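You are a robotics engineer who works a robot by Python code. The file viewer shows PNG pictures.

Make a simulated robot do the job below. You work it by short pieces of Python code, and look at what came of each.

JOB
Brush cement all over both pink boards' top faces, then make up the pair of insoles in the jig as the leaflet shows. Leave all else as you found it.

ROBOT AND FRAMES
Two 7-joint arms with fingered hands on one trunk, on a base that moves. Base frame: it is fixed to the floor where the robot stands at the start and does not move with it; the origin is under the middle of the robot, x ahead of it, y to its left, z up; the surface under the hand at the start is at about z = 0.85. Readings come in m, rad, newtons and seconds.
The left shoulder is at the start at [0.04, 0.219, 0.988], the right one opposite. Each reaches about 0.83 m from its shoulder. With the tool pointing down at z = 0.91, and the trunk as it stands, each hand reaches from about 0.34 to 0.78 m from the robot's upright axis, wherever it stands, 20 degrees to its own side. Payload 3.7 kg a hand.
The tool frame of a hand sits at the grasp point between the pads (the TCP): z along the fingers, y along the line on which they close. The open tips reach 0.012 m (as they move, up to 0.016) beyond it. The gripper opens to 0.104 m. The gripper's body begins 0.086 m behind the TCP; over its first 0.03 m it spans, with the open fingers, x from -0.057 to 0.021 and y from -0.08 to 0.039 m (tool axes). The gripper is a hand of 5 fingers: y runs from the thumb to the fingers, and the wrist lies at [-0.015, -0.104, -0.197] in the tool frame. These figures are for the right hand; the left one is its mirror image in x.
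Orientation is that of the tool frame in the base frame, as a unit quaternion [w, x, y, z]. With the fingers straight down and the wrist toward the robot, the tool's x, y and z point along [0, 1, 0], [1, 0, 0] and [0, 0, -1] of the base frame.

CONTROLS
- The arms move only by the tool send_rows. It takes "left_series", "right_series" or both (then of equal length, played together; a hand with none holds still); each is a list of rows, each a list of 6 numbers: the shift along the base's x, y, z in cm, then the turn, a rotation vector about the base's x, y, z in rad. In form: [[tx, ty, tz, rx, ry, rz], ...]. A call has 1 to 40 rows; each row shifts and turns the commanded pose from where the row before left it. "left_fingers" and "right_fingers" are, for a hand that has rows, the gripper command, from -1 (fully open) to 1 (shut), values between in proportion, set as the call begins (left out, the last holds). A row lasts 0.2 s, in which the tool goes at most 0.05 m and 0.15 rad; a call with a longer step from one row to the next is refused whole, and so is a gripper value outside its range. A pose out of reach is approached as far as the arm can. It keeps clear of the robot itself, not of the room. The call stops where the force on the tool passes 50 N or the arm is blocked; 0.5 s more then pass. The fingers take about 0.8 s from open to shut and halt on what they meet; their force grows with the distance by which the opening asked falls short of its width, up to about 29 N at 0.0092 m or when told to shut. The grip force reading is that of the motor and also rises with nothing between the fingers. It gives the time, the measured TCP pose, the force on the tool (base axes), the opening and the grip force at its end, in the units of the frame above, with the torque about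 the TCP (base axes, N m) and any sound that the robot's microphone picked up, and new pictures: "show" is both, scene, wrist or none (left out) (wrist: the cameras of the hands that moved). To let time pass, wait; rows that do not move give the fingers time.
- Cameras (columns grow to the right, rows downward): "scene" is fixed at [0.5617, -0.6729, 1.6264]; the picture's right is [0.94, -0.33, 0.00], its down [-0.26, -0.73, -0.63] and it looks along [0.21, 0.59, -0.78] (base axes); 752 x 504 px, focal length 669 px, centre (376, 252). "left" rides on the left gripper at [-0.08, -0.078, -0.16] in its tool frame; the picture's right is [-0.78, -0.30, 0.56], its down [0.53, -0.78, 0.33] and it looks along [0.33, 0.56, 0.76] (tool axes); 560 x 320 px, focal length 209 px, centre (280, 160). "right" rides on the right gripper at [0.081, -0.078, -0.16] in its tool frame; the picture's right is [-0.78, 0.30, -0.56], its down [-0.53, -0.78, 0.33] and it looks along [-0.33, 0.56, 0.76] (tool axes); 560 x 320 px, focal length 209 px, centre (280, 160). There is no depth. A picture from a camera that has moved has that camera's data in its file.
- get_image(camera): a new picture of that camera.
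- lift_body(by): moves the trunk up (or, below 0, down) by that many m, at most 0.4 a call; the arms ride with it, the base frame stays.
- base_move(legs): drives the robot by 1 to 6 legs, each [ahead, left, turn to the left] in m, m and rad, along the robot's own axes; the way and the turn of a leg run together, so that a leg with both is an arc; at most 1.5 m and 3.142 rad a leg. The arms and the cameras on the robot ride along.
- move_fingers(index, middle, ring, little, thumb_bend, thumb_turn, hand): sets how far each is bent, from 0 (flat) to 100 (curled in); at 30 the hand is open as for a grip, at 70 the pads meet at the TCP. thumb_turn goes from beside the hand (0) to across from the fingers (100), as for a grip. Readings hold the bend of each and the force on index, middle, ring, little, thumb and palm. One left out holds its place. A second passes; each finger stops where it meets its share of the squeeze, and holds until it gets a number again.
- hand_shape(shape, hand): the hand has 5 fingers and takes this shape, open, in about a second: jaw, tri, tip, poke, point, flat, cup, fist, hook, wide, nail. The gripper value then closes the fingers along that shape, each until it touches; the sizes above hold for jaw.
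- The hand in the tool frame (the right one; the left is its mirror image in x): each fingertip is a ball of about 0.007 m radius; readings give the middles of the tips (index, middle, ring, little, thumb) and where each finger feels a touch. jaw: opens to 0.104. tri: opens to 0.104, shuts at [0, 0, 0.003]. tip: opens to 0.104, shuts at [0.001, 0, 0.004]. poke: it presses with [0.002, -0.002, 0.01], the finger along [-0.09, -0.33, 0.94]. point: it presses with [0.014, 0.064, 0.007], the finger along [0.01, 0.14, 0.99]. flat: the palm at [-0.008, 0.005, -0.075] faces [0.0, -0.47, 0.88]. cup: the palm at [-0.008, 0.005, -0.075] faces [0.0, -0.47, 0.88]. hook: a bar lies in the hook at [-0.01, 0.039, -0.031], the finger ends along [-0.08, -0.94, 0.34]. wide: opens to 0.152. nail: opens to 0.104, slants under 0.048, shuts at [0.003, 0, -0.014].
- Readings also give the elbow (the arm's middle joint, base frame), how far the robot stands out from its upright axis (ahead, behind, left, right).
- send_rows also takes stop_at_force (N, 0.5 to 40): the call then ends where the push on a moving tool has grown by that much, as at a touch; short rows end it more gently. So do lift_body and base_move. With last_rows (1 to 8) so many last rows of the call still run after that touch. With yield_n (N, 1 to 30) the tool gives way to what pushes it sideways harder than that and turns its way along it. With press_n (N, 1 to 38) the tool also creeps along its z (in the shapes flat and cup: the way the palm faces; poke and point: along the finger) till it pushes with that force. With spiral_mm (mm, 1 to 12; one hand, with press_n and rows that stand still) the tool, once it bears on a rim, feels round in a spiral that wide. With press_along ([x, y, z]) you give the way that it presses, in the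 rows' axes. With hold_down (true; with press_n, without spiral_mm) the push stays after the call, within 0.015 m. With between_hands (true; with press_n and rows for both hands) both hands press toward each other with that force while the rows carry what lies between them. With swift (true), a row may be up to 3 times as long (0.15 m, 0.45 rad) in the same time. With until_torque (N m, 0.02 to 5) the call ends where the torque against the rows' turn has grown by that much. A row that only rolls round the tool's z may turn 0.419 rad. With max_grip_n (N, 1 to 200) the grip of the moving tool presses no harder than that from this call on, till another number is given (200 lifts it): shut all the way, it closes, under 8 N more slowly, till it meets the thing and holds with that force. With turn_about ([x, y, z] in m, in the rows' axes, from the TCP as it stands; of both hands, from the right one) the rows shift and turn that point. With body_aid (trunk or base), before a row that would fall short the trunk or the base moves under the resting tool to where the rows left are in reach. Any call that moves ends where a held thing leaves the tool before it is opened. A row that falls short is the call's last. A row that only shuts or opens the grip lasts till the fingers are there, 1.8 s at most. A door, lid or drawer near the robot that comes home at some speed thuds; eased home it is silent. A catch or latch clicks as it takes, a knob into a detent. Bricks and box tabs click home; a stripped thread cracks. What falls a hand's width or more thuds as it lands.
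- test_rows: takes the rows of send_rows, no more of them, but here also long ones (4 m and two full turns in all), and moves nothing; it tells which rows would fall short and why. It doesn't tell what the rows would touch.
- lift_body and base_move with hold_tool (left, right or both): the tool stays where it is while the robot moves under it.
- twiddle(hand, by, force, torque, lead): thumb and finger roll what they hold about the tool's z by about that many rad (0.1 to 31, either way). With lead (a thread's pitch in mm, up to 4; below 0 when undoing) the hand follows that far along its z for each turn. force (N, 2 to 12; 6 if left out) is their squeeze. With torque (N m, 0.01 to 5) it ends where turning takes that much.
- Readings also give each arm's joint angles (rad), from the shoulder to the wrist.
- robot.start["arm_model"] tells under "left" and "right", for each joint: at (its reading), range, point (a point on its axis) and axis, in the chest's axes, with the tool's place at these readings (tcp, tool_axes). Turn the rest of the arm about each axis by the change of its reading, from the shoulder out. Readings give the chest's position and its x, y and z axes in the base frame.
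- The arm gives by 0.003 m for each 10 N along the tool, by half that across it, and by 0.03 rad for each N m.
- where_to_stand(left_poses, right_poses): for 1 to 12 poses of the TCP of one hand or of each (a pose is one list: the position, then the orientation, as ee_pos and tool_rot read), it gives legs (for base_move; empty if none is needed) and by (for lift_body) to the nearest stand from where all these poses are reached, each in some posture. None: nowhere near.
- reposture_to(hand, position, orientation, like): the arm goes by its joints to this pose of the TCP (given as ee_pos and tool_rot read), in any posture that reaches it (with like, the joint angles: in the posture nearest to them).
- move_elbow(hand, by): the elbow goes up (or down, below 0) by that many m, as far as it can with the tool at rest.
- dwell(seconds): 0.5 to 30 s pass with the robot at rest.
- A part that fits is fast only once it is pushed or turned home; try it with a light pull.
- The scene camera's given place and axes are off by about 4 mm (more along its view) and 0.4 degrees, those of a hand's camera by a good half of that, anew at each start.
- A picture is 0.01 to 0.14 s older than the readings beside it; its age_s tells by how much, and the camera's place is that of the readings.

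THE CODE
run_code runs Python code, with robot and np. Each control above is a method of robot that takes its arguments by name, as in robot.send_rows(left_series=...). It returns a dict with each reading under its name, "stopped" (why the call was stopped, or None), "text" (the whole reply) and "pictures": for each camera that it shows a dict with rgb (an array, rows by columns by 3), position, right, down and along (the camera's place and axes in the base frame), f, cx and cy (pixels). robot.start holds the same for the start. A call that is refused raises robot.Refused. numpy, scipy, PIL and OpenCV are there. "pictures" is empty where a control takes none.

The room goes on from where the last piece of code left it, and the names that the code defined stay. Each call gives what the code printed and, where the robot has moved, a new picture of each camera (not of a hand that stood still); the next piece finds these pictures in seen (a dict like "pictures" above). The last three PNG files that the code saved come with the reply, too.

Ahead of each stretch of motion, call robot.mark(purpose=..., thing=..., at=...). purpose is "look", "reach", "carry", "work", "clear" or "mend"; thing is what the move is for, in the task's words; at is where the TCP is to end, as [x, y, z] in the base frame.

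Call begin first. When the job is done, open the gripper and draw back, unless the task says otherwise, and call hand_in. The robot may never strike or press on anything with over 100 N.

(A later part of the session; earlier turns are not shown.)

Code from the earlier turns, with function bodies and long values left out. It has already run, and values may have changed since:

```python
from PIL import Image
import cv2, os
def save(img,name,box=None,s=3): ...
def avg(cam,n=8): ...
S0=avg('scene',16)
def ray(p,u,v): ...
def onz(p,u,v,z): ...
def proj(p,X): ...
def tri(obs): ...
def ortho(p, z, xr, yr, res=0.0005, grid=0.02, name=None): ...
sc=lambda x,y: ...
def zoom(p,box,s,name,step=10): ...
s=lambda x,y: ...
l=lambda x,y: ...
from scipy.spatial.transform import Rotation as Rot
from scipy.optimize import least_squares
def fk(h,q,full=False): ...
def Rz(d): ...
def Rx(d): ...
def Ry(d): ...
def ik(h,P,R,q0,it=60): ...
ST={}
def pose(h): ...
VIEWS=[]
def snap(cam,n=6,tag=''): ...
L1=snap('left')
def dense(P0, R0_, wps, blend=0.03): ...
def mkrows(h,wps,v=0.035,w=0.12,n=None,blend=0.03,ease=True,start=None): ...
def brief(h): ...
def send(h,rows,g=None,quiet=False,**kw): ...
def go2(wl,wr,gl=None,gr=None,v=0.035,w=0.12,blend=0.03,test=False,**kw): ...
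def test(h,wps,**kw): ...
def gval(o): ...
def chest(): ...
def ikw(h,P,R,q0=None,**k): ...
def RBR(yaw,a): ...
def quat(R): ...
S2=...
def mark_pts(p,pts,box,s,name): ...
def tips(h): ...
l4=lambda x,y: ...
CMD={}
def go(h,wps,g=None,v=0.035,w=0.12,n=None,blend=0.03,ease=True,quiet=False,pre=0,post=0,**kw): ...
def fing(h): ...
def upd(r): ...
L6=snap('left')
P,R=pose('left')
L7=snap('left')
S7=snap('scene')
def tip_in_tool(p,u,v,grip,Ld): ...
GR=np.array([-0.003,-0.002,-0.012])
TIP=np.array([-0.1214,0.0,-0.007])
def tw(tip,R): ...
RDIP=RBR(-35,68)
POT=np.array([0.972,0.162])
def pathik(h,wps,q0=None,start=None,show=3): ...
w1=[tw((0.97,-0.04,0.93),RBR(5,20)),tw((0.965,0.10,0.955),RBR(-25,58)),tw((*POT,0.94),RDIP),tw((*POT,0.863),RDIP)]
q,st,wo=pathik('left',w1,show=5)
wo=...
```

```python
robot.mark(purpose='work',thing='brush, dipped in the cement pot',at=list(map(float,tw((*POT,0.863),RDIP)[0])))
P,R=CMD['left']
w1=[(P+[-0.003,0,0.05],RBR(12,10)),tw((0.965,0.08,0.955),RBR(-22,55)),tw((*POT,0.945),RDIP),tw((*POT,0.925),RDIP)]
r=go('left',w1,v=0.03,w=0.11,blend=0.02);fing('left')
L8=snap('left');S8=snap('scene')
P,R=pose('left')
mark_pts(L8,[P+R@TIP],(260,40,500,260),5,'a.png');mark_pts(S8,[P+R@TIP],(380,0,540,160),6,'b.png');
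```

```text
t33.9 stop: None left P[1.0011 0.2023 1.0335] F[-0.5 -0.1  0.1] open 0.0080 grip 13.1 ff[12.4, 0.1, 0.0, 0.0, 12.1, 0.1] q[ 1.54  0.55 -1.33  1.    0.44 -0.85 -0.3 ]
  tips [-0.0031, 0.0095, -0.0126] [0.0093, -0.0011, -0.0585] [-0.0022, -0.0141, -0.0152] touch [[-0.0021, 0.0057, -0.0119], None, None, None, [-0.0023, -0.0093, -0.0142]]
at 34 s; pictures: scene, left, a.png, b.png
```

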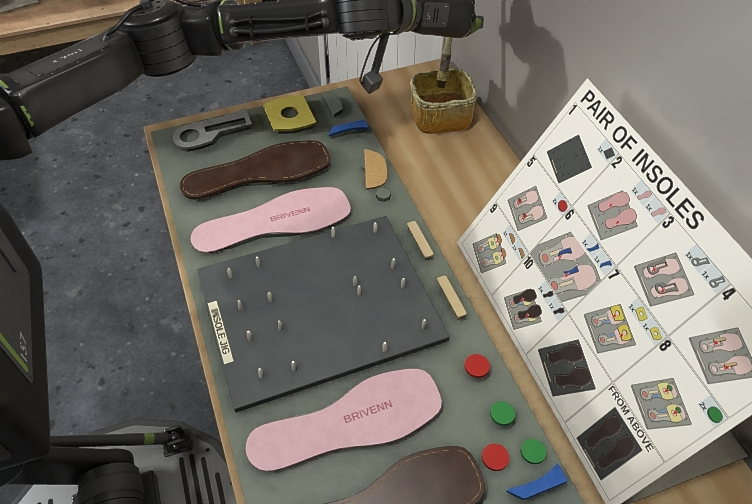

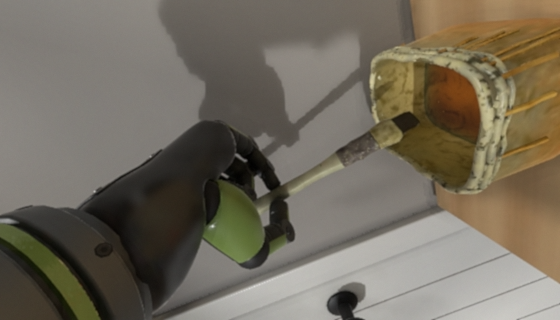

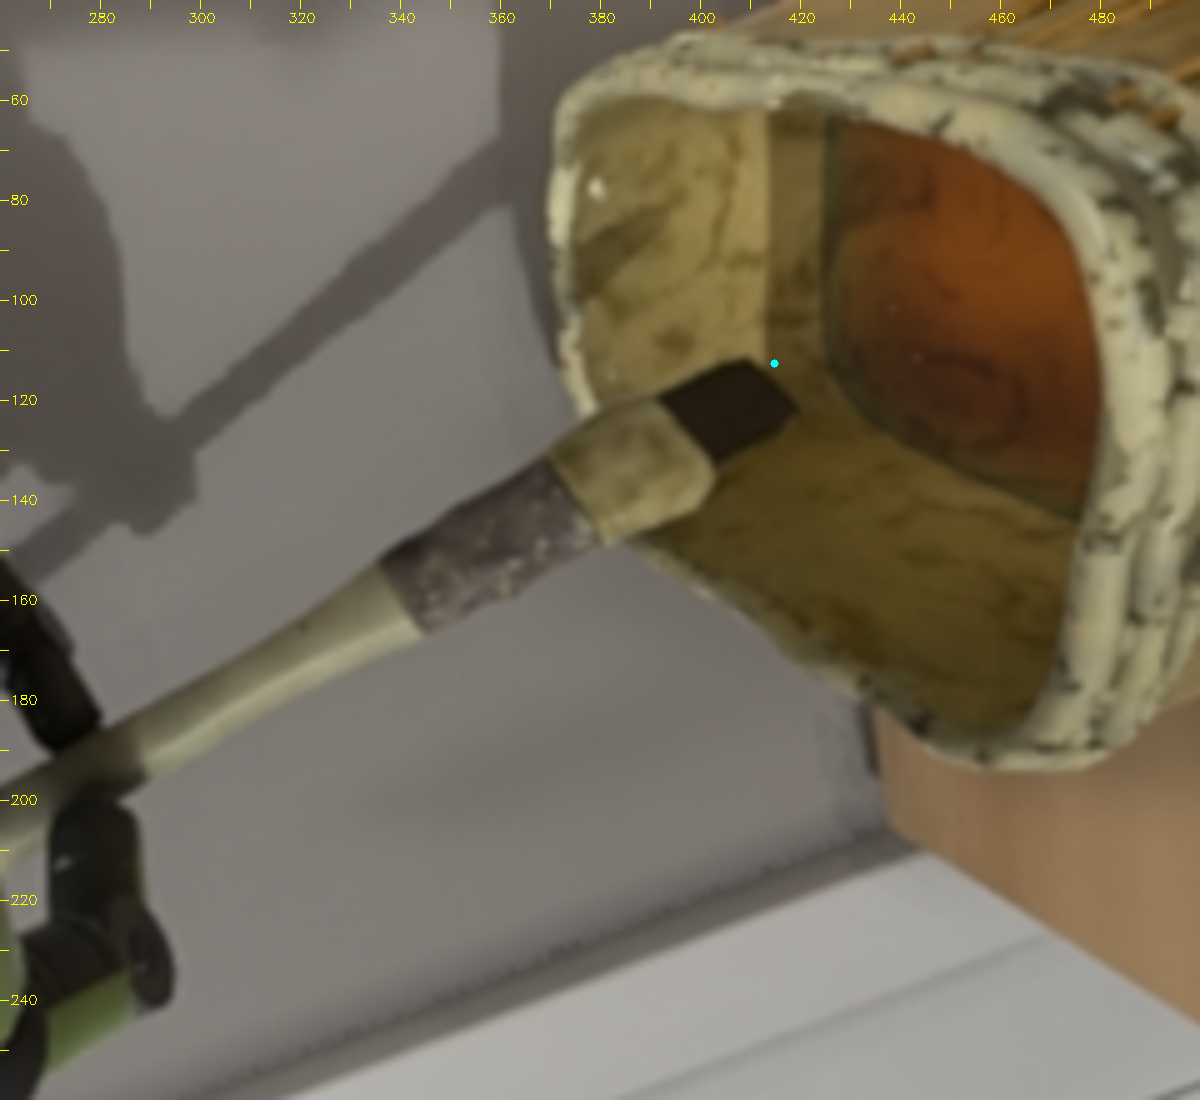

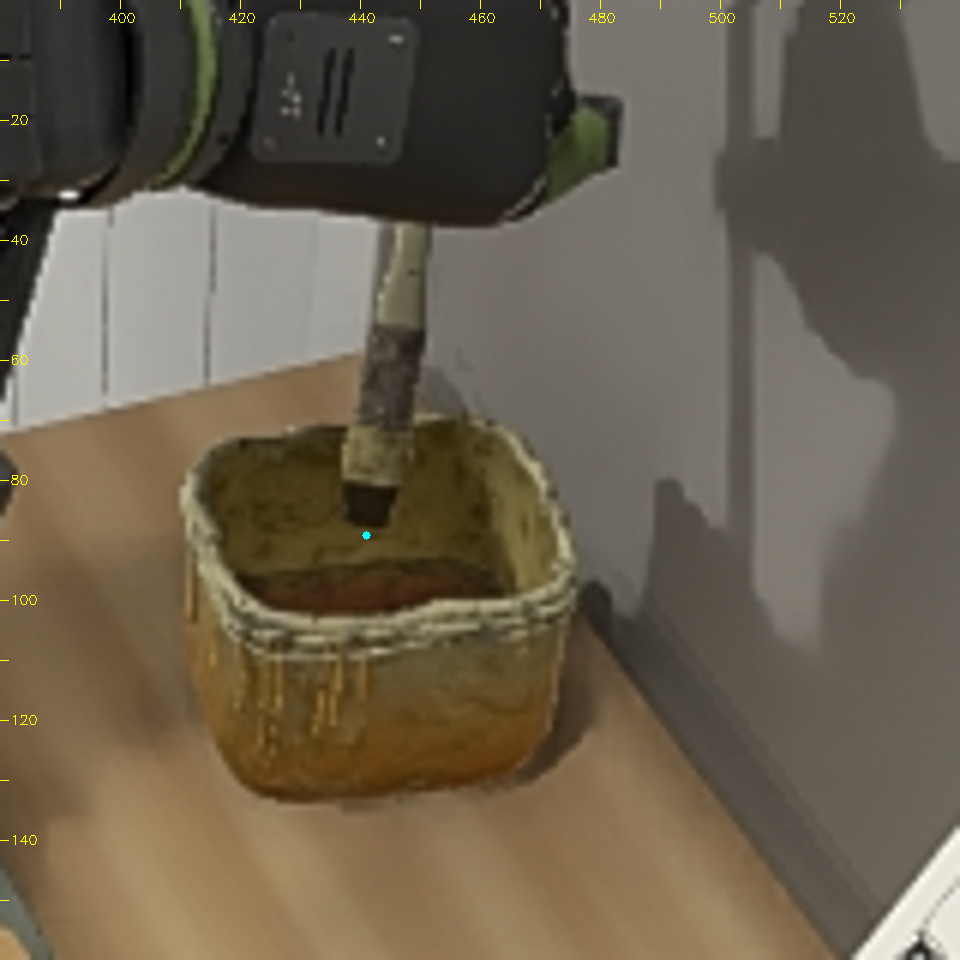

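```python
X,res=tri([(L8,414.5,116.5),(S8,441,87.5)]);P,R=pose('left');print(X,res,R.T@(X-P))
r=go('left',[tw((*POT,0.862),RDIP)],v=0.02,post=2);fing('left')
L9=snap('left',3)
r=go('left',[tw((*POT,0.93),RDIP)],v=0.025);fing('left')
L10=snap('left');S10=snap('scene')
zoom(L9,(260,40,500,260),4,'a.png');zoom(L10,(260,40,500,260),4,'b.png');zoom(S10,(380,0,540,160),5,'c.png');
```

```text
[0.9722 0.1631 0.924 ] [array([-0.7,  0.5]), array([-0.1,  0.3])] [-0.1197 -0.001  -0.0045]
t35.3 stop: None left P[1.0014 0.2055 0.9709] F[-0.2 -0.2 -0.9] open 0.0079 grip 13.0 ff[11.4, 0.1, 0.0, 0.1, 11.1, 0.1] q[ 1.45  0.56 -1.37  1.01  0.33 -0.79 -0.16]
  tips [-0.006, 0.0101, -0.0136] [0.0093, -0.0011, -0.0585] [-0.0022, -0.0141, -0.0152] touch [[-0.0055, 0.0065, -0.0117], None, None, None, [-0.0028, -0.0091, -0.0134]]
t37.3 stop: None left P[1.0032 0.2057 1.0394] F[0.2 1.1 0. ] open 0.0078 grip 12.7 ff[14.2, 0.1, 0.0, 0.0, 12.7, 0.1] q[ 1.56  0.54 -1.34  0.98  0.46 -0.85 -0.32]
  tips [-0.0068, 0.0099, -0.0135] [0.0093, -0.0011, -0.0585] [-0.0033, -0.0141, -0.015] touch [[-0.0055, 0.0048, -0.0119], None, None, None, [-0.0039, -0.0094, -0.0145]]
at 37 s; pictures: scene, left, a.png, b.png, c.png
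```

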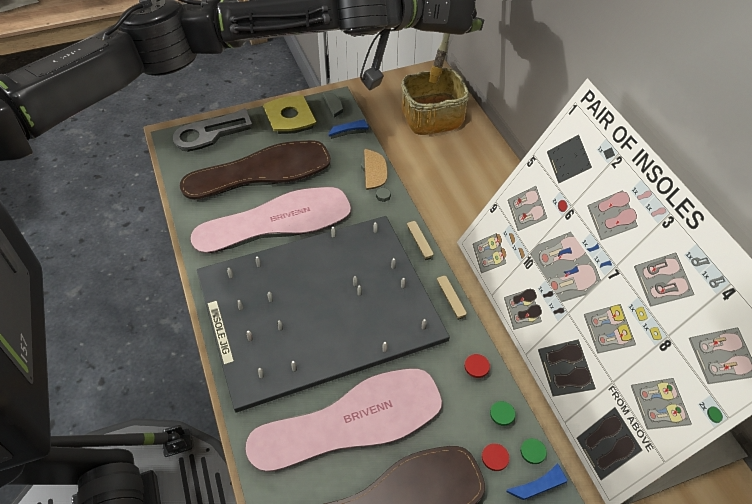

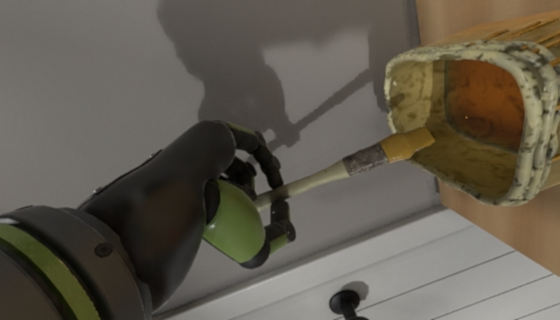

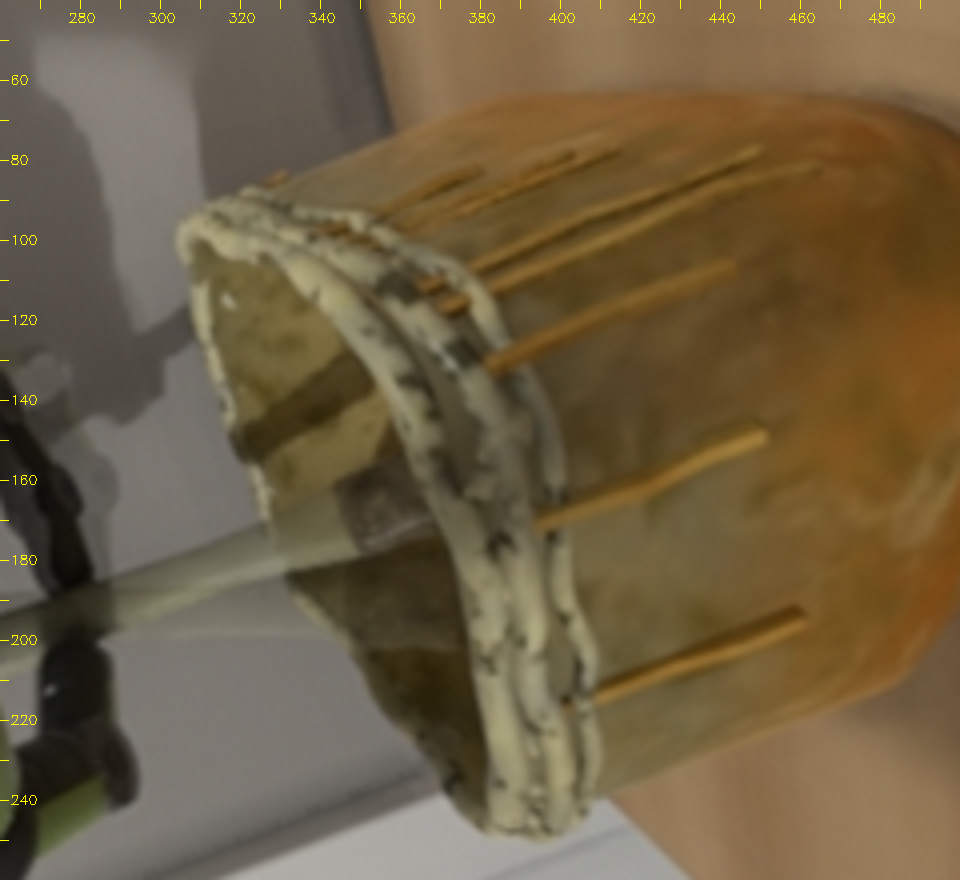

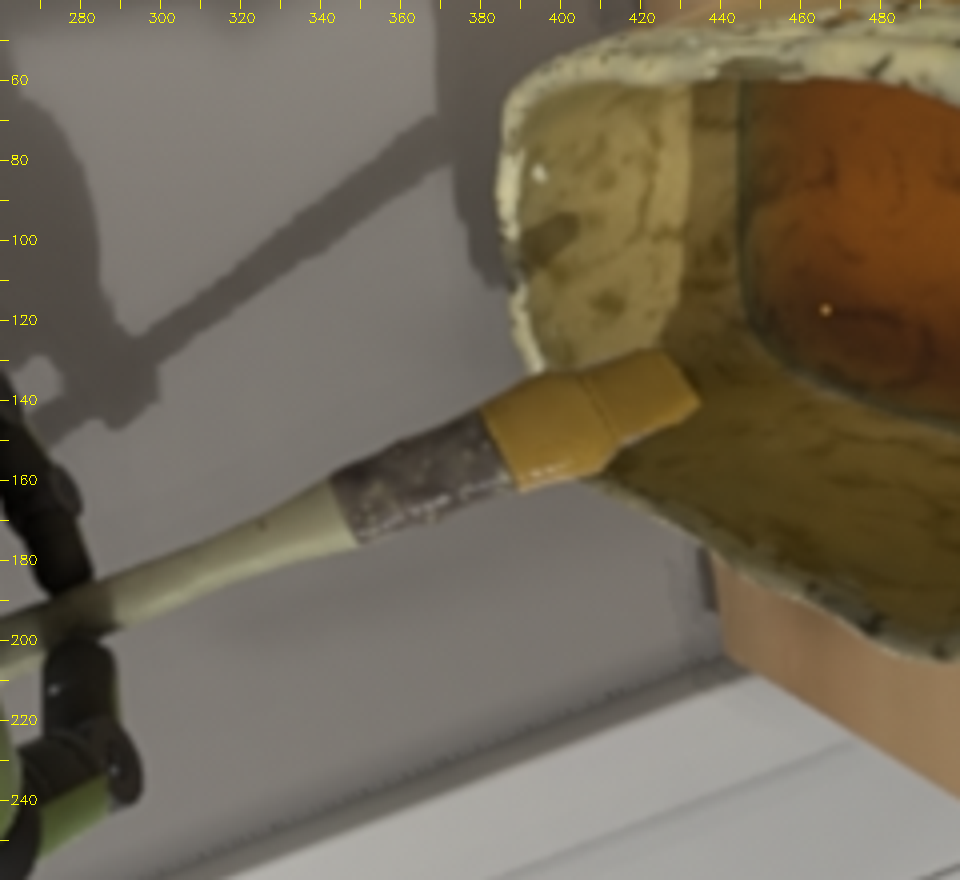

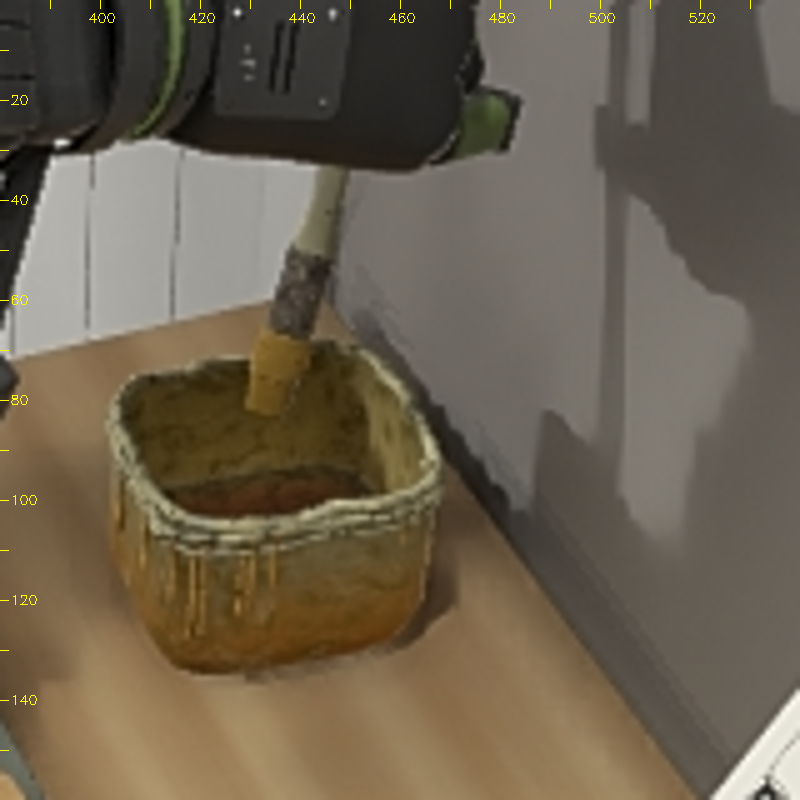

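```python
P,R=pose('left')
X,res=tri([(L10,260+682/4,40+375/4),(S10,380+262/5,413/5)]);print(X,res,R.T@(X-P))
X,res=tri([(L10,260+345/4,40+511/4),(S10,380+310/5,253/5)]);print(X,res,R.T@(X-P))
xr=(0.9,1.05);yr=(0.10,0.24)
Image.fromarray(np.vstack([np.hstack([ortho(p,z,xr,yr,0.0004,0.02) for p,z in ((L8,0.92),(S8,0.92),(L10,0.92),(S10,0.92))]),
  np.hstack([ortho(p,z,xr,yr,0.0004,0.02) for p,z in ((L8,0.875),(S8,0.875),(L10,0.875),(S10,0.875))])])).save('a.png')
```

```text
[0.9611 0.1749 0.9281] [array([-1.1,  0.8]), array([-0.1,  0.4])] [-0.1217 -0.0168 -0.0044]
[0.9782 0.1845 0.9821] [array([ 0.3, -0.5]), array([-0.1, -0.3])] [-0.065  -0.0083 -0.008 ]
at 37 s; pictures: a.png
```

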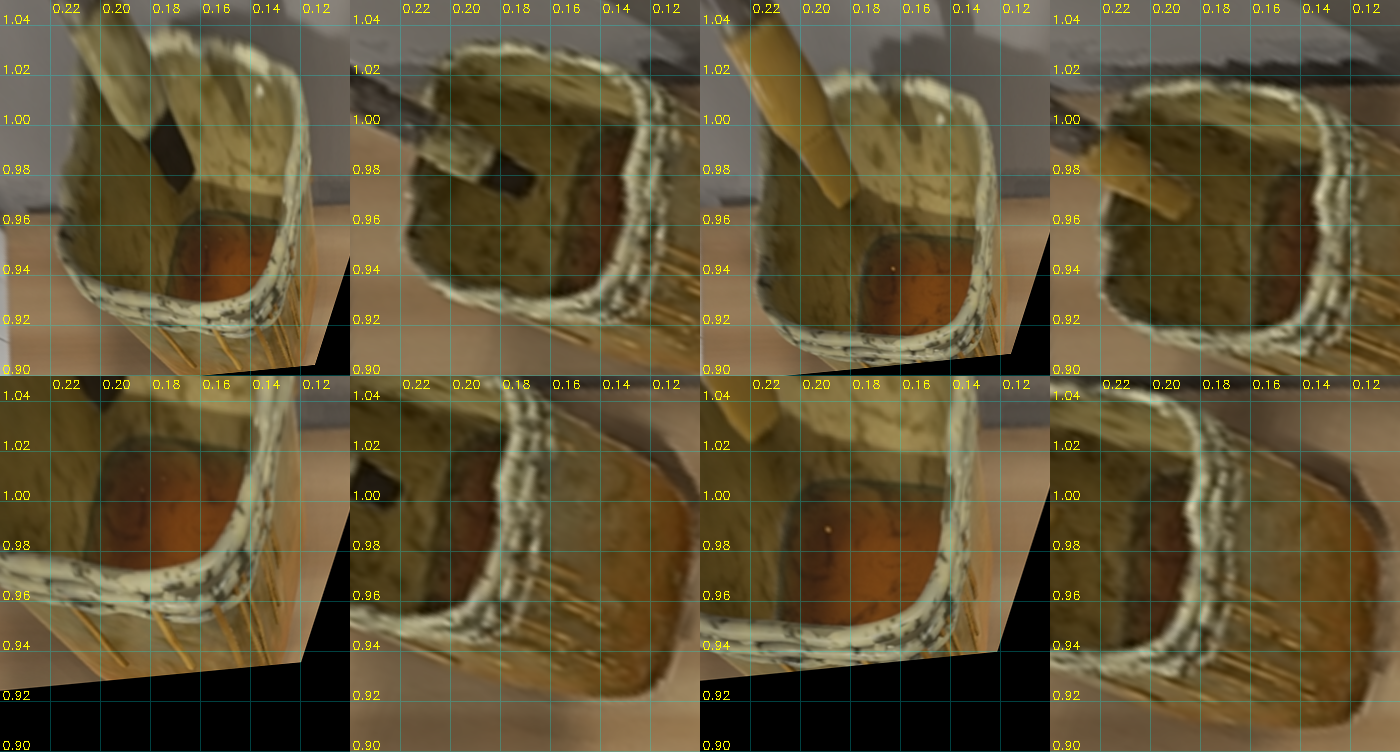

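```python
CAL={c:np.zeros(6) for c in('scene','left','right')}
def cal(p,c=None,dv=None):
    c=CAL[p['cam']] if c is None else c
    if 'raw' not in p: p['raw']=dict(position=np.array(p['position']),M=np.stack([p['right'],p['down'],p['along']],1))
    M=p['raw']['M']; U,_,Vt=np.linalg.svd(M); M=U@Vt
    pos=p['raw']['position']+M@c[:3]; M2=M@Rot.from_rotvec(c[3:]).as_matrix()
    dv=p.get('dv') if dv is None else dv
    if dv is not None:
        Rd=Rot.from_rotvec(dv[3:]).as_matrix(); pos=p['tcp']+dv[:3]+Rd@(pos-p['tcp']); M2=Rd@M2
    q=dict(p); q.update(position=pos,right=M2[:,0],down=M2[:,1],along=M2[:,2]); return q
def patch(p,X,e1,e2,hs,res):
    a=np.arange(-hs[0],hs[0]+1e-9,res); b=np.arange(-hs[1],hs[1]+1e-9,res)
    W=X+a[:,None,None]*e1+b[None,:,None]*e2
    uv=proj(p,W).astype(np.float32)-0.5; H,Wd=p['rgb'].shape[:2]
    if ((W-p['position'])@p['along']).min()<0.03 or uv[...,0].min()<0 or uv[...,1].min()<0 or uv[...,0].max()>Wd-1 or uv[...,1].max()>H-1: return None
    return cv2.remap(p['rgb'].astype(np.float32),uv[...,0],uv[...,1],cv2.INTER_CUBIC)
EX,EY,EZ=np.eye(3)
def pixsize(p,X,e1,e2):
    J=np.stack([proj(p,X+0.001*e)-proj(p,X) for e in(e1,e2)],1); return 0.001/np.linalg.svd(J)[1][-1]
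def match(pr,p,X,e1,e2,hs,ch,srch=0.007,res=0.0004):
    A=patch(pr,X,e1,e2,hs,res); B=patch(p,X,e1,e2,(hs[0]+srch,hs[1]+srch),res)
    if A is None or B is None: return None
    A=A@np.float32(ch);B=B@np.float32(ch)
    sa,sb=pixsize(pr,X,e1,e2),pixsize(p,X,e1,e2)
    if sb>sa: A=cv2.GaussianBlur(A,(0,0),0.6*np.sqrt(sb*sb-sa*sa)/res+0.1)
    C=cv2.matchTemplate(B,A,cv2.TM_CCOEFF_NORMED); i,j=np.unravel_index(C.argmax(),C.shape)
    if i in(0,C.shape[0]-1) or j in(0,C.shape[1]-1): return None
    di=0.5*(C[i-1,j]-C[i+1,j])/(C[i-1,j]-2*C[i,j]+C[i+1,j]); dj=0.5*(C[i,j-1]-C[i,j+1])/(C[i,j-1]-2*C[i,j]+C[i,j+1])
    return proj(p,X+((i+di)*res-srch)*e1+((j+dj)*res-srch)*e2),C[i,j]
GRAY=[0.33,0.34,0.33]
# leaflet plane
lb=np.array([0.889,-0.108,0.8557]); le2=Rz(1.3)@np.array([0,-1,0.]); le1=np.array([1.0205,-0.1203,1.0796])-lb; le1-=le2*(le1@le2); le1/=np.linalg.norm(le1); ln=np.cross(le1,le2)
def onplane(p,u,v,X0,n):
    o,d=ray(p,u,v); return o+d*((X0-o)@n)/(d@n)
FE={}
def addf(n,u,v,z,hs,ch=GRAY): FE[n]=dict(X=onz(S2,u,v,z),e1=EX,e2=EY,hs=hs,ch=ch)
addf('brL',289,214,0.868,(0.034,0.010),[0,1,0]);addf('brR',367,411,0.868,(0.036,0.011),[0,1,0])
addf('lab1',217,317,0.870,(0.009,0.026));addf('lab2',225,348,0.870,(0.009,0.026))
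addf('red1',477,365,0.870,(0.021,0.021),[1,-1,0]);addf('grn1',503,412,0.870,(0.021,0.021),[-1,1,0])
addf('red2',495.5,456.5,0.862,(0.02,0.02),[1,-1,0]);addf('grn2',533.5,451,0.862,(0.02,0.02),[-1,1,0])
addf('yh',289.5,112,0.870,(0.022,0.022),[1,1,-2])
for n,(u,v) in dict(p1=(569,159),p2=(612,214),p3=(664,279),p5=(527,208),p6=(565,265),p7=(610,328),p8=(661,404),p9=(489,253),p10=(523,309),p11=(567,368),p12=(609,443)).items():
    FE[n]=dict(X=onplane(S2,u,v,lb,ln),e1=le1,e2=le2,hs=(0.028,0.03),ch=GRAY)
def collect(views,th=0.85):
    obs=[]
    for n,f in FE.items():
        obs.append((n,S2['id'],proj(cal(S2),f['X']),1.0))
        for p in views:
            m=match(cal(S2),cal(p),f['X'],f['e1'],f['e2'],f['hs'],f['ch'])
            if m and m[1]>th: obs.append((n,p['id'],m[0],m[1]))
    return obs
hv=[p for p in VIEWS if p['cam']!='scene']
OBS=collect(hv)
for n in FE: print(n,[(VIEWS[i]['cam'][0]+str(i),round(float(c),2)) for m,i,uv,c in OBS if m==n and i!=S2['id']])
def BA(OBS,extra=None,verbose=True):
    names=[n for n in FE if sum(o[0]==n for o in OBS)>1]; vids=sorted({o[1] for o in OBS if VIEWS[o[1]]['cam']!='scene'})
    cams=['scene','left','right']
    def unpack(x): return {c:x[6*i:6*i+6] for i,c in enumerate(cams)},{n:x[18+3*i:21+3*i] for i,n in enumerate(names)},{v:x[18+3*len(names)+6*i:24+3*len(names)+6*i] for i,v in enumerate(vids)}
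    def f(x):
        C,X,D=unpack(x); V={i:cal(VIEWS[i],C[VIEWS[i]['cam']],D.get(i)) for i in vids+[S2['id']]}
        r=[(proj(V[i],X[n])-uv)/0.25 for n,i,uv,c in OBS if n in X]
        r+=[C['scene']/[.004,.004,.006,.005,.005,.005]]+[C[c]/[.002,.002,.002,.003,.003,.003] for c in('left','right')]
        r+=[D[v]/[.0004,.0004,.0004,.001,.001,.001] for v in vids]
        if extra: r+=extra(C,X,V)
        return np.concatenate(r)
    x0=np.concatenate([CAL[c] for c in cams]+[FE[n]['X'] for n in names]+[np.zeros(6) for v in vids])
    s=least_squares(f,x0,loss='soft_l1',x_scale=0.001); C,X,D=unpack(s.x)
    cov=np.linalg.inv(s.jac.T@s.jac); sd=np.sqrt(np.diag(cov))
    for i,c in enumerate(cams):
        CAL[c]=C[c].copy()
        if verbose: print(c,C[c],'sd',sd[6*i:6*i+6])
    for i,n in enumerate(names):
        FE[n]['X']=X[n].copy()
        if verbose: print(n,X[n],sd[18+3*i:21+3*i])
    for v in vids:
        VIEWS[v]['dv']=D[v].copy()
        if verbose: print(v,D[v])
    rr=f(s.x)[:2*sum(o[0] in X for o in OBS)]*0.25; print('rms px',rr.std(),np.abs(rr).max())
BA(OBS,verbose=False); OBS=collect(hv); BA(OBS)
```

```text
brL [('l2', 0.89), ('l5', 0.9)]
brR [('r7', 0.93)]
lab1 []
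lab2 []
red1 [('r4', 0.99), ('r7', 0.98)]
grn1 [('r4', 0.99), ('r7', 0.99)]
red2 [('r4', 0.98), ('r7', 0.98)]
grn2 [('r4', 0.98), ('r7', 0.98)]
yh [('l2', 0.99)]
p1 [('r4', 0.97)]
p2 [('r1', 0.98), ('r4', 0.96)]
p3 [('r1', 0.96)]
p5 [('r1', 0.95), ('r4', 0.9)]
p6 [('r1', 0.96), ('r4', 0.95)]
p7 [('r1', 0.97)]
p8 [('r1', 0.94)]
p9 [('r1', 0.9), ('r4', 0.9), ('l5', 0.89)]
p10 [('r1', 0.97), ('r4', 0.97)]
p11 [('r4', 0.96)]
p12 [('r7', 0.97)]
rms px 0.05067464400556808 0.13845704317441232
scene [-0.0009  0.0006 -0.0013 -0.0008  0.0001 -0.0033] sd [0.0028 0.0026 0.0021 0.0024 0.0028 0.0021]
left [ 0.0017 -0.0003  0.0006  0.0007  0.0004  0.0022] sd [0.0019 0.0016 0.0017 0.0027 0.0027 0.0024]
right [-0.0002 -0.0002 -0.002  -0.0008 -0.0004  0.002 ] sd [0.0016 0.0016 0.0019 0.0022 0.0022 0.0017]
brL [0.663  0.0176 0.8696] [0.0017 0.0017 0.002 ]
brR [ 0.6713 -0.328   0.8685] [0.0017 0.0021 0.0024]
red1 [ 0.8249 -0.3145  0.8695] [0.0016 0.0018 0.0021]
grn1 [ 0.8274 -0.3844  0.8694] [0.0016 0.0018 0.0021]
red2 [ 0.7973 -0.4293  0.861 ] [0.0016 0.0018 0.0021]
grn2 [ 0.8426 -0.4382  0.8614] [0.0016 0.0018 0.0021]
yh [0.7242 0.2478 0.8721] [0.002  0.0019 0.0023]
p1 [ 0.9987 -0.1651  1.0422] [0.0016 0.0017 0.0022]
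p2 [ 0.9994 -0.2649  1.0425] [0.0015 0.0017 0.0021]
p3 [ 1.0009 -0.3672  1.043 ] [0.0015 0.0017 0.0021]
p5 [ 0.9542 -0.1651  0.9665] [0.0015 0.0017 0.0021]
p6 [ 0.9551 -0.2669  0.9652] [0.0015 0.0017 0.0021]
p7 [ 0.9571 -0.3675  0.9673] [0.0015 0.0017 0.0021]
p8 [ 0.958  -0.4687  0.9659] [0.0015 0.0017 0.0022]
p9 [ 0.9094 -0.1659  0.8899] [0.0016 0.0017 0.0021]
p10 [ 0.9109 -0.2673  0.8892] [0.0016 0.0017 0.0021]
p11 [ 0.9176 -0.3683  0.8978] [0.0016 0.0018 0.0022]
p12 [ 0.9159 -0.4686  0.8956] [0.0018 0.0018 0.0025]
1 [ 0.0001  0.      0.0001 -0.0001 -0.0002  0.0001]
2 [-0.0001 -0.0001  0.     -0.      0.     -0.0002]
4 [-0.0002  0.0001 -0.0001  0.0003  0.0003  0.    ]
5 [ 0.0001  0.     -0.0001  0.0001 -0.     -0.    ]
7 [ 0.0001 -0.0001  0.     -0.0001 -0.0002 -0.0003]
rms px 0.05033552098588926 0.14379641163361612
at 37 s; pictures: none, as the robot has not moved
```

```python
from skimage import measure
```

```text
Traceback (most recent call last):
  File "code29", line 2, in <module>
    from skimage import measure
ModuleNotFoundError: No module named 'skimage'
at 37 s; pictures: none, as the robot has not moved
```

```python
def orthof(p,z,xr,yr,res):
    xs=np.arange(xr[1],xr[0],-res); ys=np.arange(yr[1],yr[0],-res)
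    Y,X=np.meshgrid(ys,xs); uv=proj(p,np.stack([X,Y,np.full_like(X,z)],-1)).astype(np.float32)-0.5
    return cv2.remap(p['rgb'].astype(np.float32),uv[...,0],uv[...,1],cv2.INTER_CUBIC)
def outline(p,z,seed,xr,yr,ch,th=None,res=0.0002,holes=False,frac=0.5):
    im=orthof(p,z,xr,yr,res)@np.float32(ch)
    i,j=int((xr[1]-seed[0])/res),int((yr[1]-seed[1])/res)
    if th is None:
        fg=np.median(im[i-5:i+5,j-5:j+5]); bg=np.median(np.r_[im[0],im[-1],im[:,0],im[:,-1]]); th=bg+frac*(fg-bg)
    m=(im>th).astype(np.uint8); n,lab=cv2.connectedComponents(m); m=(lab==lab[i,j]).astype(np.uint8)
    cs,_=cv2.findContours(m,cv2.RETR_CCOMP,cv2.CHAIN_APPROX_NONE); cs=sorted(cs,key=cv2.contourArea,reverse=True)
    cs=[np.c_[xr[1]-c[:,0,1]*res,yr[1]-c[:,0,0]*res] for c in cs if len(c)>80]
    return cs if holes else cs[0]
Sc=cal(S2)
PL=outline(Sc,0.8688,(0.72,0.02),(0.5,0.78),(-0.035,0.08),[1,0,0],frac=0.55)
PR=outline(Sc,0.8688,(0.73,-0.325),(0.51,0.785),(-0.385,-0.272),[1,0,0],frac=0.55)
def span(C,x):
    m=np.abs(C[:,0]-x)<0.0004; return C[m,1].min(),C[m,1].max()
for C in(PL,PR):
    print(C.min(0),C.max(0))
    for x in np.arange(C[:,0].min()+0.005,C[:,0].max(),0.02): a,b=span(C,x); print('  x %.3f y %.4f %.4f mid %.4f w %.4f'%(x,a,b,(a+b)/2,b-a))
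TIP=np.array([-0.1217,-0.0168,-0.0044]);GR=np.array([-0.005,-0.002,-0.0125])
def bframe():
    xb=(GR-TIP)/np.linalg.norm(GR-TIP); yb=np.array([0,1,0.])-xb*xb[1]; yb/=np.linalg.norm(yb); return np.stack([xb,yb,np.cross(xb,yb)],1)
def RBB(yaw,a): return RBR(yaw,a)@bframe().T
for yaw,a in[(-110,50),(-120,55),(-115,50),(-105,50),(-120,50)]:
    RP=RBB(yaw,a)
    w2=[tw((0.961,0.175,0.945),RDIP),tw((0.86,0.1,0.94),RBB(-70,60)),tw((0.70,0.03,0.90),RP),tw((0.515,0.045,0.868),RP)]
    q2,st2,wo=pathik('left',w2,show=0);print(yaw,a,wo,q2.round(2),st2[0]+st2[1]@[0.015,-0.104,-0.197],st2[0]+st2[1]@[-0.08,-0.078,-0.16])
```

```text
[ 0.5128 -0.0258] [0.7572 0.063 ]
  x 0.518 y -0.0044 0.0310 mid 0.0133 w 0.0354
  x 0.538 y -0.0154 0.0434 mid 0.0140 w 0.0588
  x 0.558 y -0.0142 0.0450 mid 0.0154 w 0.0592
  x 0.578 y -0.0110 0.0452 mid 0.0171 w 0.0562
  x 0.598 y -0.0078 0.0456 mid 0.0189 w 0.0534
  x 0.618 y -0.0078 0.0476 mid 0.0199 w 0.0554
  x 0.638 y -0.0114 0.0532 mid 0.0209 w 0.0646
  x 0.658 y -0.0192 0.0592 mid 0.0200 w 0.0784
  x 0.678 y -0.0250 0.0628 mid 0.0189 w 0.0878
  x 0.698 y -0.0254 0.0620 mid 0.0183 w 0.0874
  x 0.718 y -0.0230 0.0582 mid 0.0176 w 0.0812
  x 0.738 y -0.0174 0.0532 mid 0.0179 w 0.0706
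[ 0.5204 -0.374 ] [ 0.7642 -0.286 ]
  x 0.525 y -0.3494 -0.3154 mid -0.3324 w 0.0340
  x 0.545 y -0.3618 -0.3042 mid -0.3330 w 0.0576
  x 0.565 y -0.3628 -0.3050 mid -0.3339 w 0.0578
  x 0.585 y -0.3618 -0.3070 mid -0.3344 w 0.0548
  x 0.605 y -0.3612 -0.3088 mid -0.3350 w 0.0524
  x 0.625 y -0.3620 -0.3076 mid -0.3348 w 0.0544
  x 0.645 y -0.3662 -0.3016 mid -0.3339 w 0.0646
  x 0.665 y -0.3710 -0.2930 mid -0.3320 w 0.0780
  x 0.685 y -0.3738 -0.2870 mid -0.3304 w 0.0868
  x 0.705 y -0.3726 -0.2860 mid -0.3293 w 0.0866
  x 0.725 y -0.3682 -0.2882 mid -0.3282 w 0.0800
  x 0.745 y -0.3618 -0.2926 mid -0.3272 w 0.0692
-110 50 (np.float64(5.128348882761987e-16), np.float64(0.1087052319785653)) [ 1.14  1.46 -1.06  2.4   1.88 -0.64 -1.28] [0.5026 0.1616 1.0908] [0.4551 0.1384 0.9998]
-120 55 (np.float64(3.4690306410978927e-16), np.float64(0.13415597724728112)) [ 0.93  1.47 -0.86  2.38  2.15 -0.66 -1.68] [0.5064 0.1716 1.0855] [0.4626 0.153  0.9916]
-115 50 (np.float64(4.562382986241245e-16), np.float64(0.14438614927554783)) [ 1.08  1.43 -0.99  2.37  1.98 -0.69 -1.42] [0.5128 0.1622 1.0908] [0.4635 0.1433 0.9998]
-105 50 (np.float64(3.830738918136872e-16), np.float64(0.07252132867342542)) [ 1.2   1.49 -1.12  2.44  1.75 -0.6  -1.12] [0.4925 0.16   1.0908] [0.4472 0.1328 0.9998]
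-120 50 (np.float64(4.042504574346944e-16), np.float64(0.1795131725337571)) [ 1.02  1.38 -0.91  2.33  2.06 -0.76 -1.52] [0.523  0.1619 1.0908] [0.4722 0.1474 0.9998]
at 37 s; pictures: none, as the robot has not moved
```

```python
RP=RBB(-112,50)
robot.mark(purpose='work',thing='brush cement on the left pink board',at=list(map(float,tw((0.53,0.018,0.869),RP)[0])))
w2=[tw((0.955,0.172,0.948),RDIP),tw((0.86,0.1,0.945),RBB(-72,60)),tw((0.62,0.02,0.905),RP),tw((0.53,0.016,0.879),RP)]
test('left',w2)
r=go('left',w2,v=0.035,w=0.11,blend=0.04);fing('left')
L11=snap('left');S11=snap('scene')
P,R=pose('left')
mark_pts(cal(L11),[P+R@TIP],(320,40,560,260),5,'a.png');mark_pts(cal(S11),[P+R@TIP],(150,130,310,290),6,'b.png');
```

```text
every row is in reach
left fingertips at the last pose, as now bent (base frame): [[0.593, -0.024, 0.969], [0.577, -0.002, 1.011], [0.585, -0.001, 1.026], [0.591, 0.001, 1.038], [0.602, -0.001, 0.97]]
t42.0 stop: None left P[ 0.6119 -0.0182  0.9644] F[ 0.   0.6 -0.1] open 0.0082 grip 13.2 ff[11.8, 0.1, 0.0, 0.0, 10.8, 0.0] q[ 1.32  1.31 -1.2   2.37  1.77 -0.67 -1.13]
  tips [-0.0052, 0.0097, -0.0137] [0.0093, -0.0011, -0.0585] [-0.0049, -0.0143, -0.0146] touch [[-0.0057, 0.0049, -0.0121], None, None, None, [-0.0061, -0.0088, -0.0143]]
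at 42 s; pictures: scene, left, a.png, b.png
```

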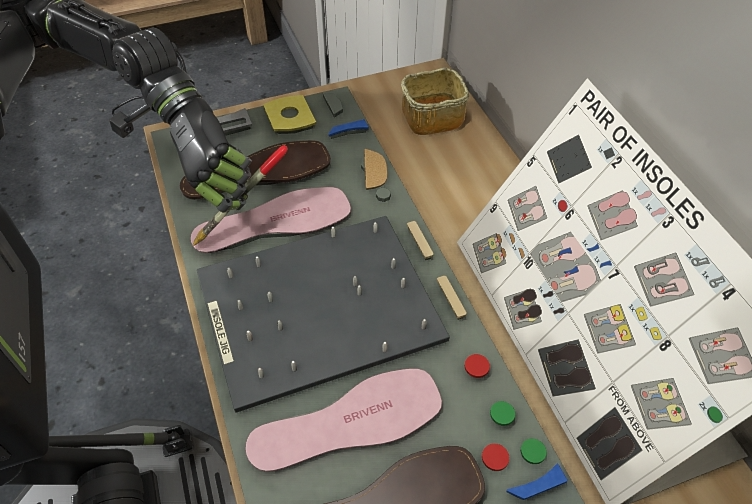

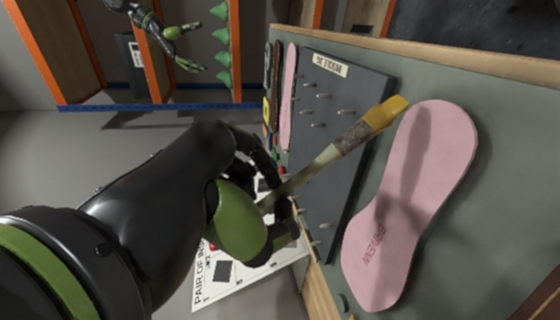

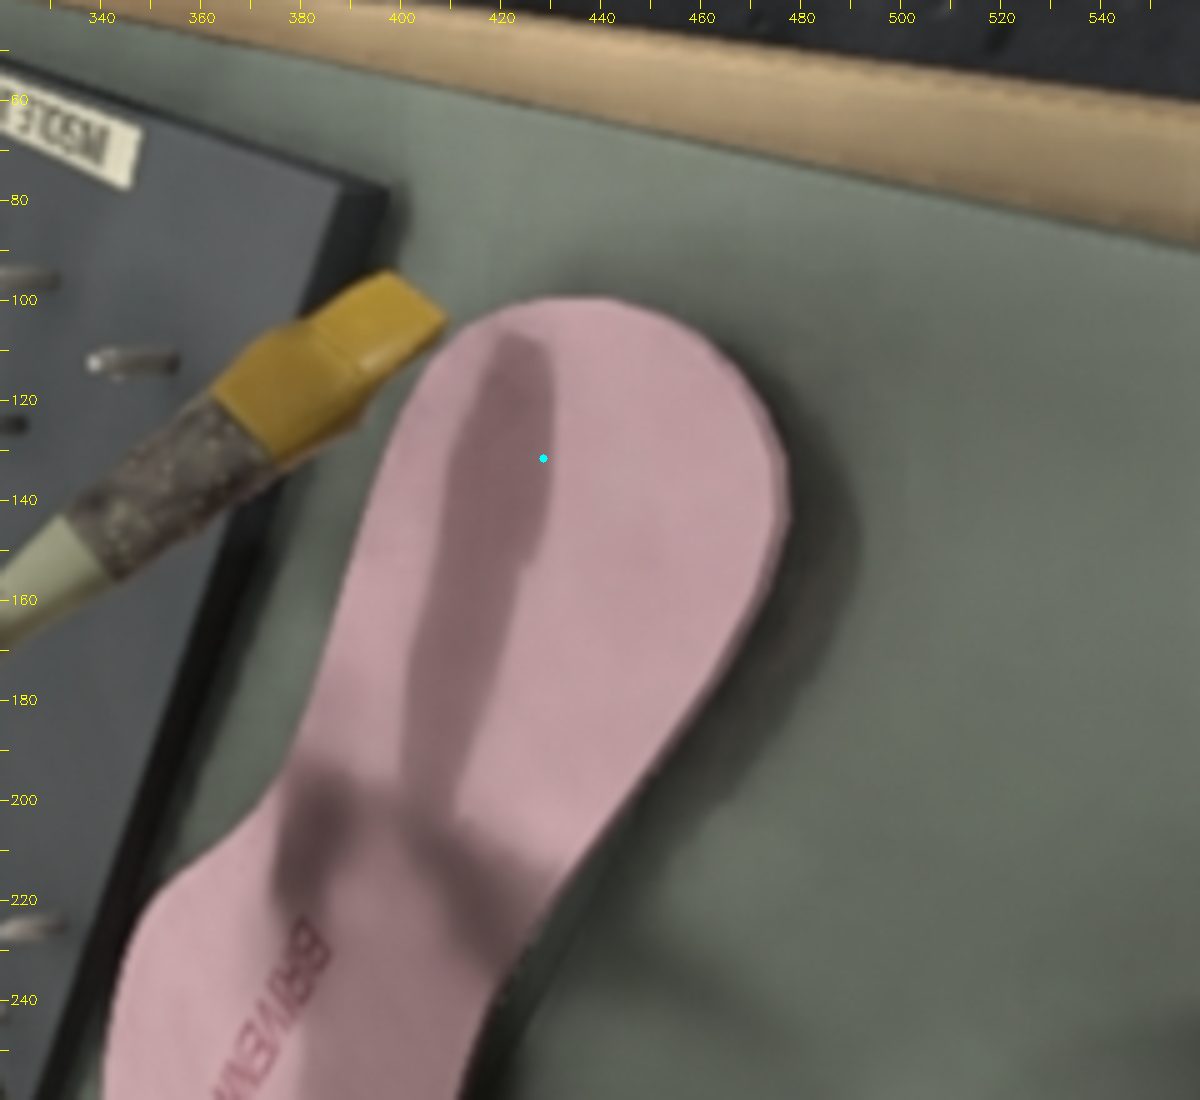

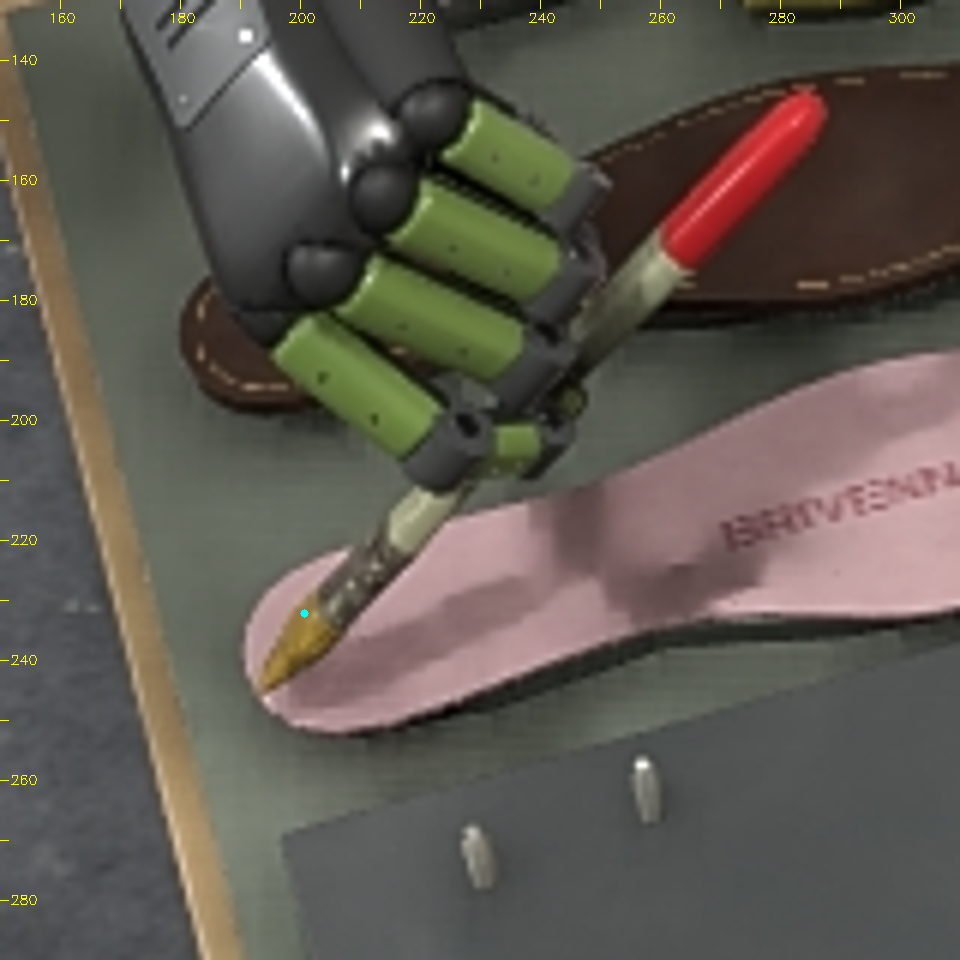

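```python
hv=[p for p in VIEWS if p['cam']!='scene']
FE['lab1']['X']=onz(cal(S2),217,317,0.868);FE['lab2']['X']=onz(cal(S2),225,348,0.868)
OBS=collect(hv,0.8)
for n in FE: print(n,[(VIEWS[i]['cam'][0]+str(i),round(float(c),2)) for m,i,uv,c in OBS if m==n and i!=S2['id']],end='; ')
P,R=pose('left')
X,res=tri([(cal(L11),403.6,98.7),(cal(S11),194.3,244.9)]);print('\n',X,res,R.T@(X-P))
ims=[]
for z in (0.865,0.867,0.869,0.871):
    im=ortho(cal(L11),z,(0.50,0.70),(-0.04,0.08),0.0003,None)
    for x,y in PL[::12]: cv2.circle(im,(int((0.08-y)/0.0003),int((0.70-x)/0.0003)),1,(0,255,255),-1)
    ims.append(im)
Image.fromarray(np.hstack(ims)).save('a.png')
```

```text
brL [('r1', 0.85), ('l2', 0.89), ('l5', 0.9)]; brR [('r7', 0.93)]; lab1 []; lab2 []; red1 [('r4', 0.99), ('r7', 0.98)]; grn1 [('r4', 0.99), ('r7', 0.99)]; red2 [('r4', 0.98), ('r7', 0.98)]; grn2 [('r4', 0.98), ('r7', 0.99)]; yh [('l2', 0.99)]; p1 [('r4', 0.97), ('l24', 0.97)]; p2 [('r1', 0.98), ('r4', 0.96)]; p3 [('r1', 0.96)]; p5 [('r1', 0.95), ('r4', 0.9)]; p6 [('r1', 0.96), ('r4', 0.95)]; p7 [('r1', 0.97)]; p8 [('r1', 0.94)]; p9 [('r1', 0.9), ('r4', 0.9), ('l5', 0.89)]; p10 [('r1', 0.97), ('r4', 0.97)]; p11 [('r4', 0.96)]; p12 [('r4', 0.85), ('r7', 0.97)]; 
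 [ 0.5171 -0.0095  0.8843] [array([-0.1,  0.4]), array([-0.2,  0.1])] [-0.1235  0.0118 -0.0097]
at 42 s; pictures: a.png
```

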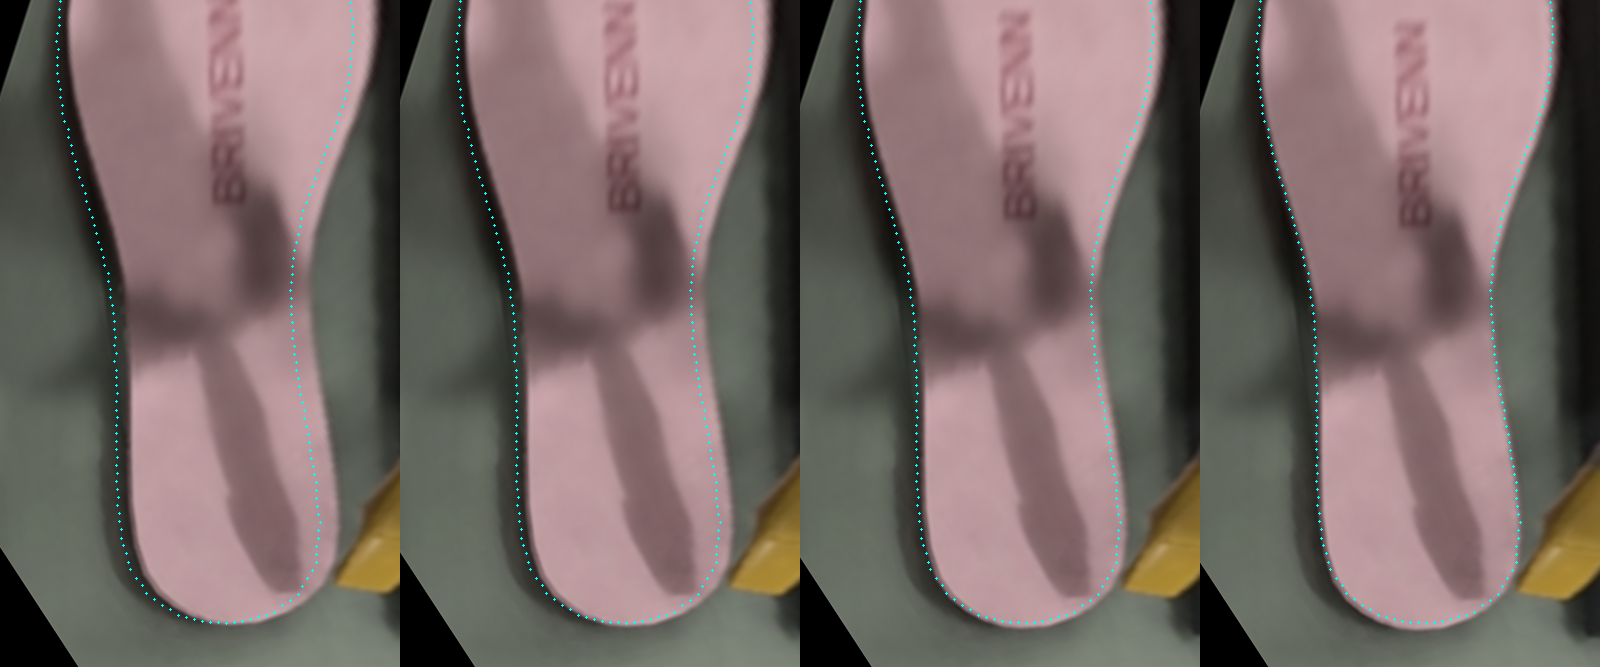

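```python
TIP=np.array([-0.1235,0.0118,-0.0097]);GR=np.array([-0.0058,-0.002,-0.013])
PL=outline(Sc,0.870,(0.72,0.02),(0.5,0.78),(-0.035,0.08),[1,0,0],frac=0.55)
PR=outline(Sc,0.870,(0.73,-0.325),(0.51,0.785),(-0.385,-0.272),[1,0,0],frac=0.55)
RP=RBB(-103,50)
ws=[tw((0.518,0.013,0.876),RP),tw((0.522,0.013,0.8695),RP),tw((0.59,0.016,0.8695),RP)]
print(pathik('left',ws,show=0))
r=go('left',ws,v=0.008,w=0.06,blend=0.003);fing('left')
L12=snap('left');S12=snap('scene')
P,R=pose('left');print(P+R@TIP)
mark_pts(cal(L12),[P+R@TIP],(320,0,560,260),4,'a.png');mark_pts(cal(S12),[P+R@TIP],(170,130,370,290),6,'b.png');
```

```text
(array([ 1.3574,  1.1561, -1.2178,  2.181 ,  1.6375, -0.802 , -1.2088]), (array([ 0.6767, -0.0067,  0.9558]), array([[ 0.6165, -0.2963,  0.7294],
       [-0.2618, -0.9509, -0.165 ],
       [ 0.7425, -0.0892, -0.6639]])), (np.float64(3.168474222101708e-16), np.float64(0.07861095404140128)))
t45.2 stop: None left P[ 0.6761 -0.0075  0.9549] F[ 0.  -0.2  0.3] open 0.0081 grip 13.2 ff[12.2, 0.0, 0.1, 0.0, 11.7, 0.0] q[ 1.35  1.16 -1.2   2.19  1.63 -0.81 -1.2 ]
  tips [-0.0056, 0.0101, -0.015] [0.0093, -0.0011, -0.0585] [-0.0045, -0.014, -0.0155] touch [[-0.0047, 0.0053, -0.0131], None, None, None, [-0.0039, -0.0086, -0.0141]]
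[0.589  0.0149 0.8689]
at 45 s; pictures: scene, left, a.png, b.png
```

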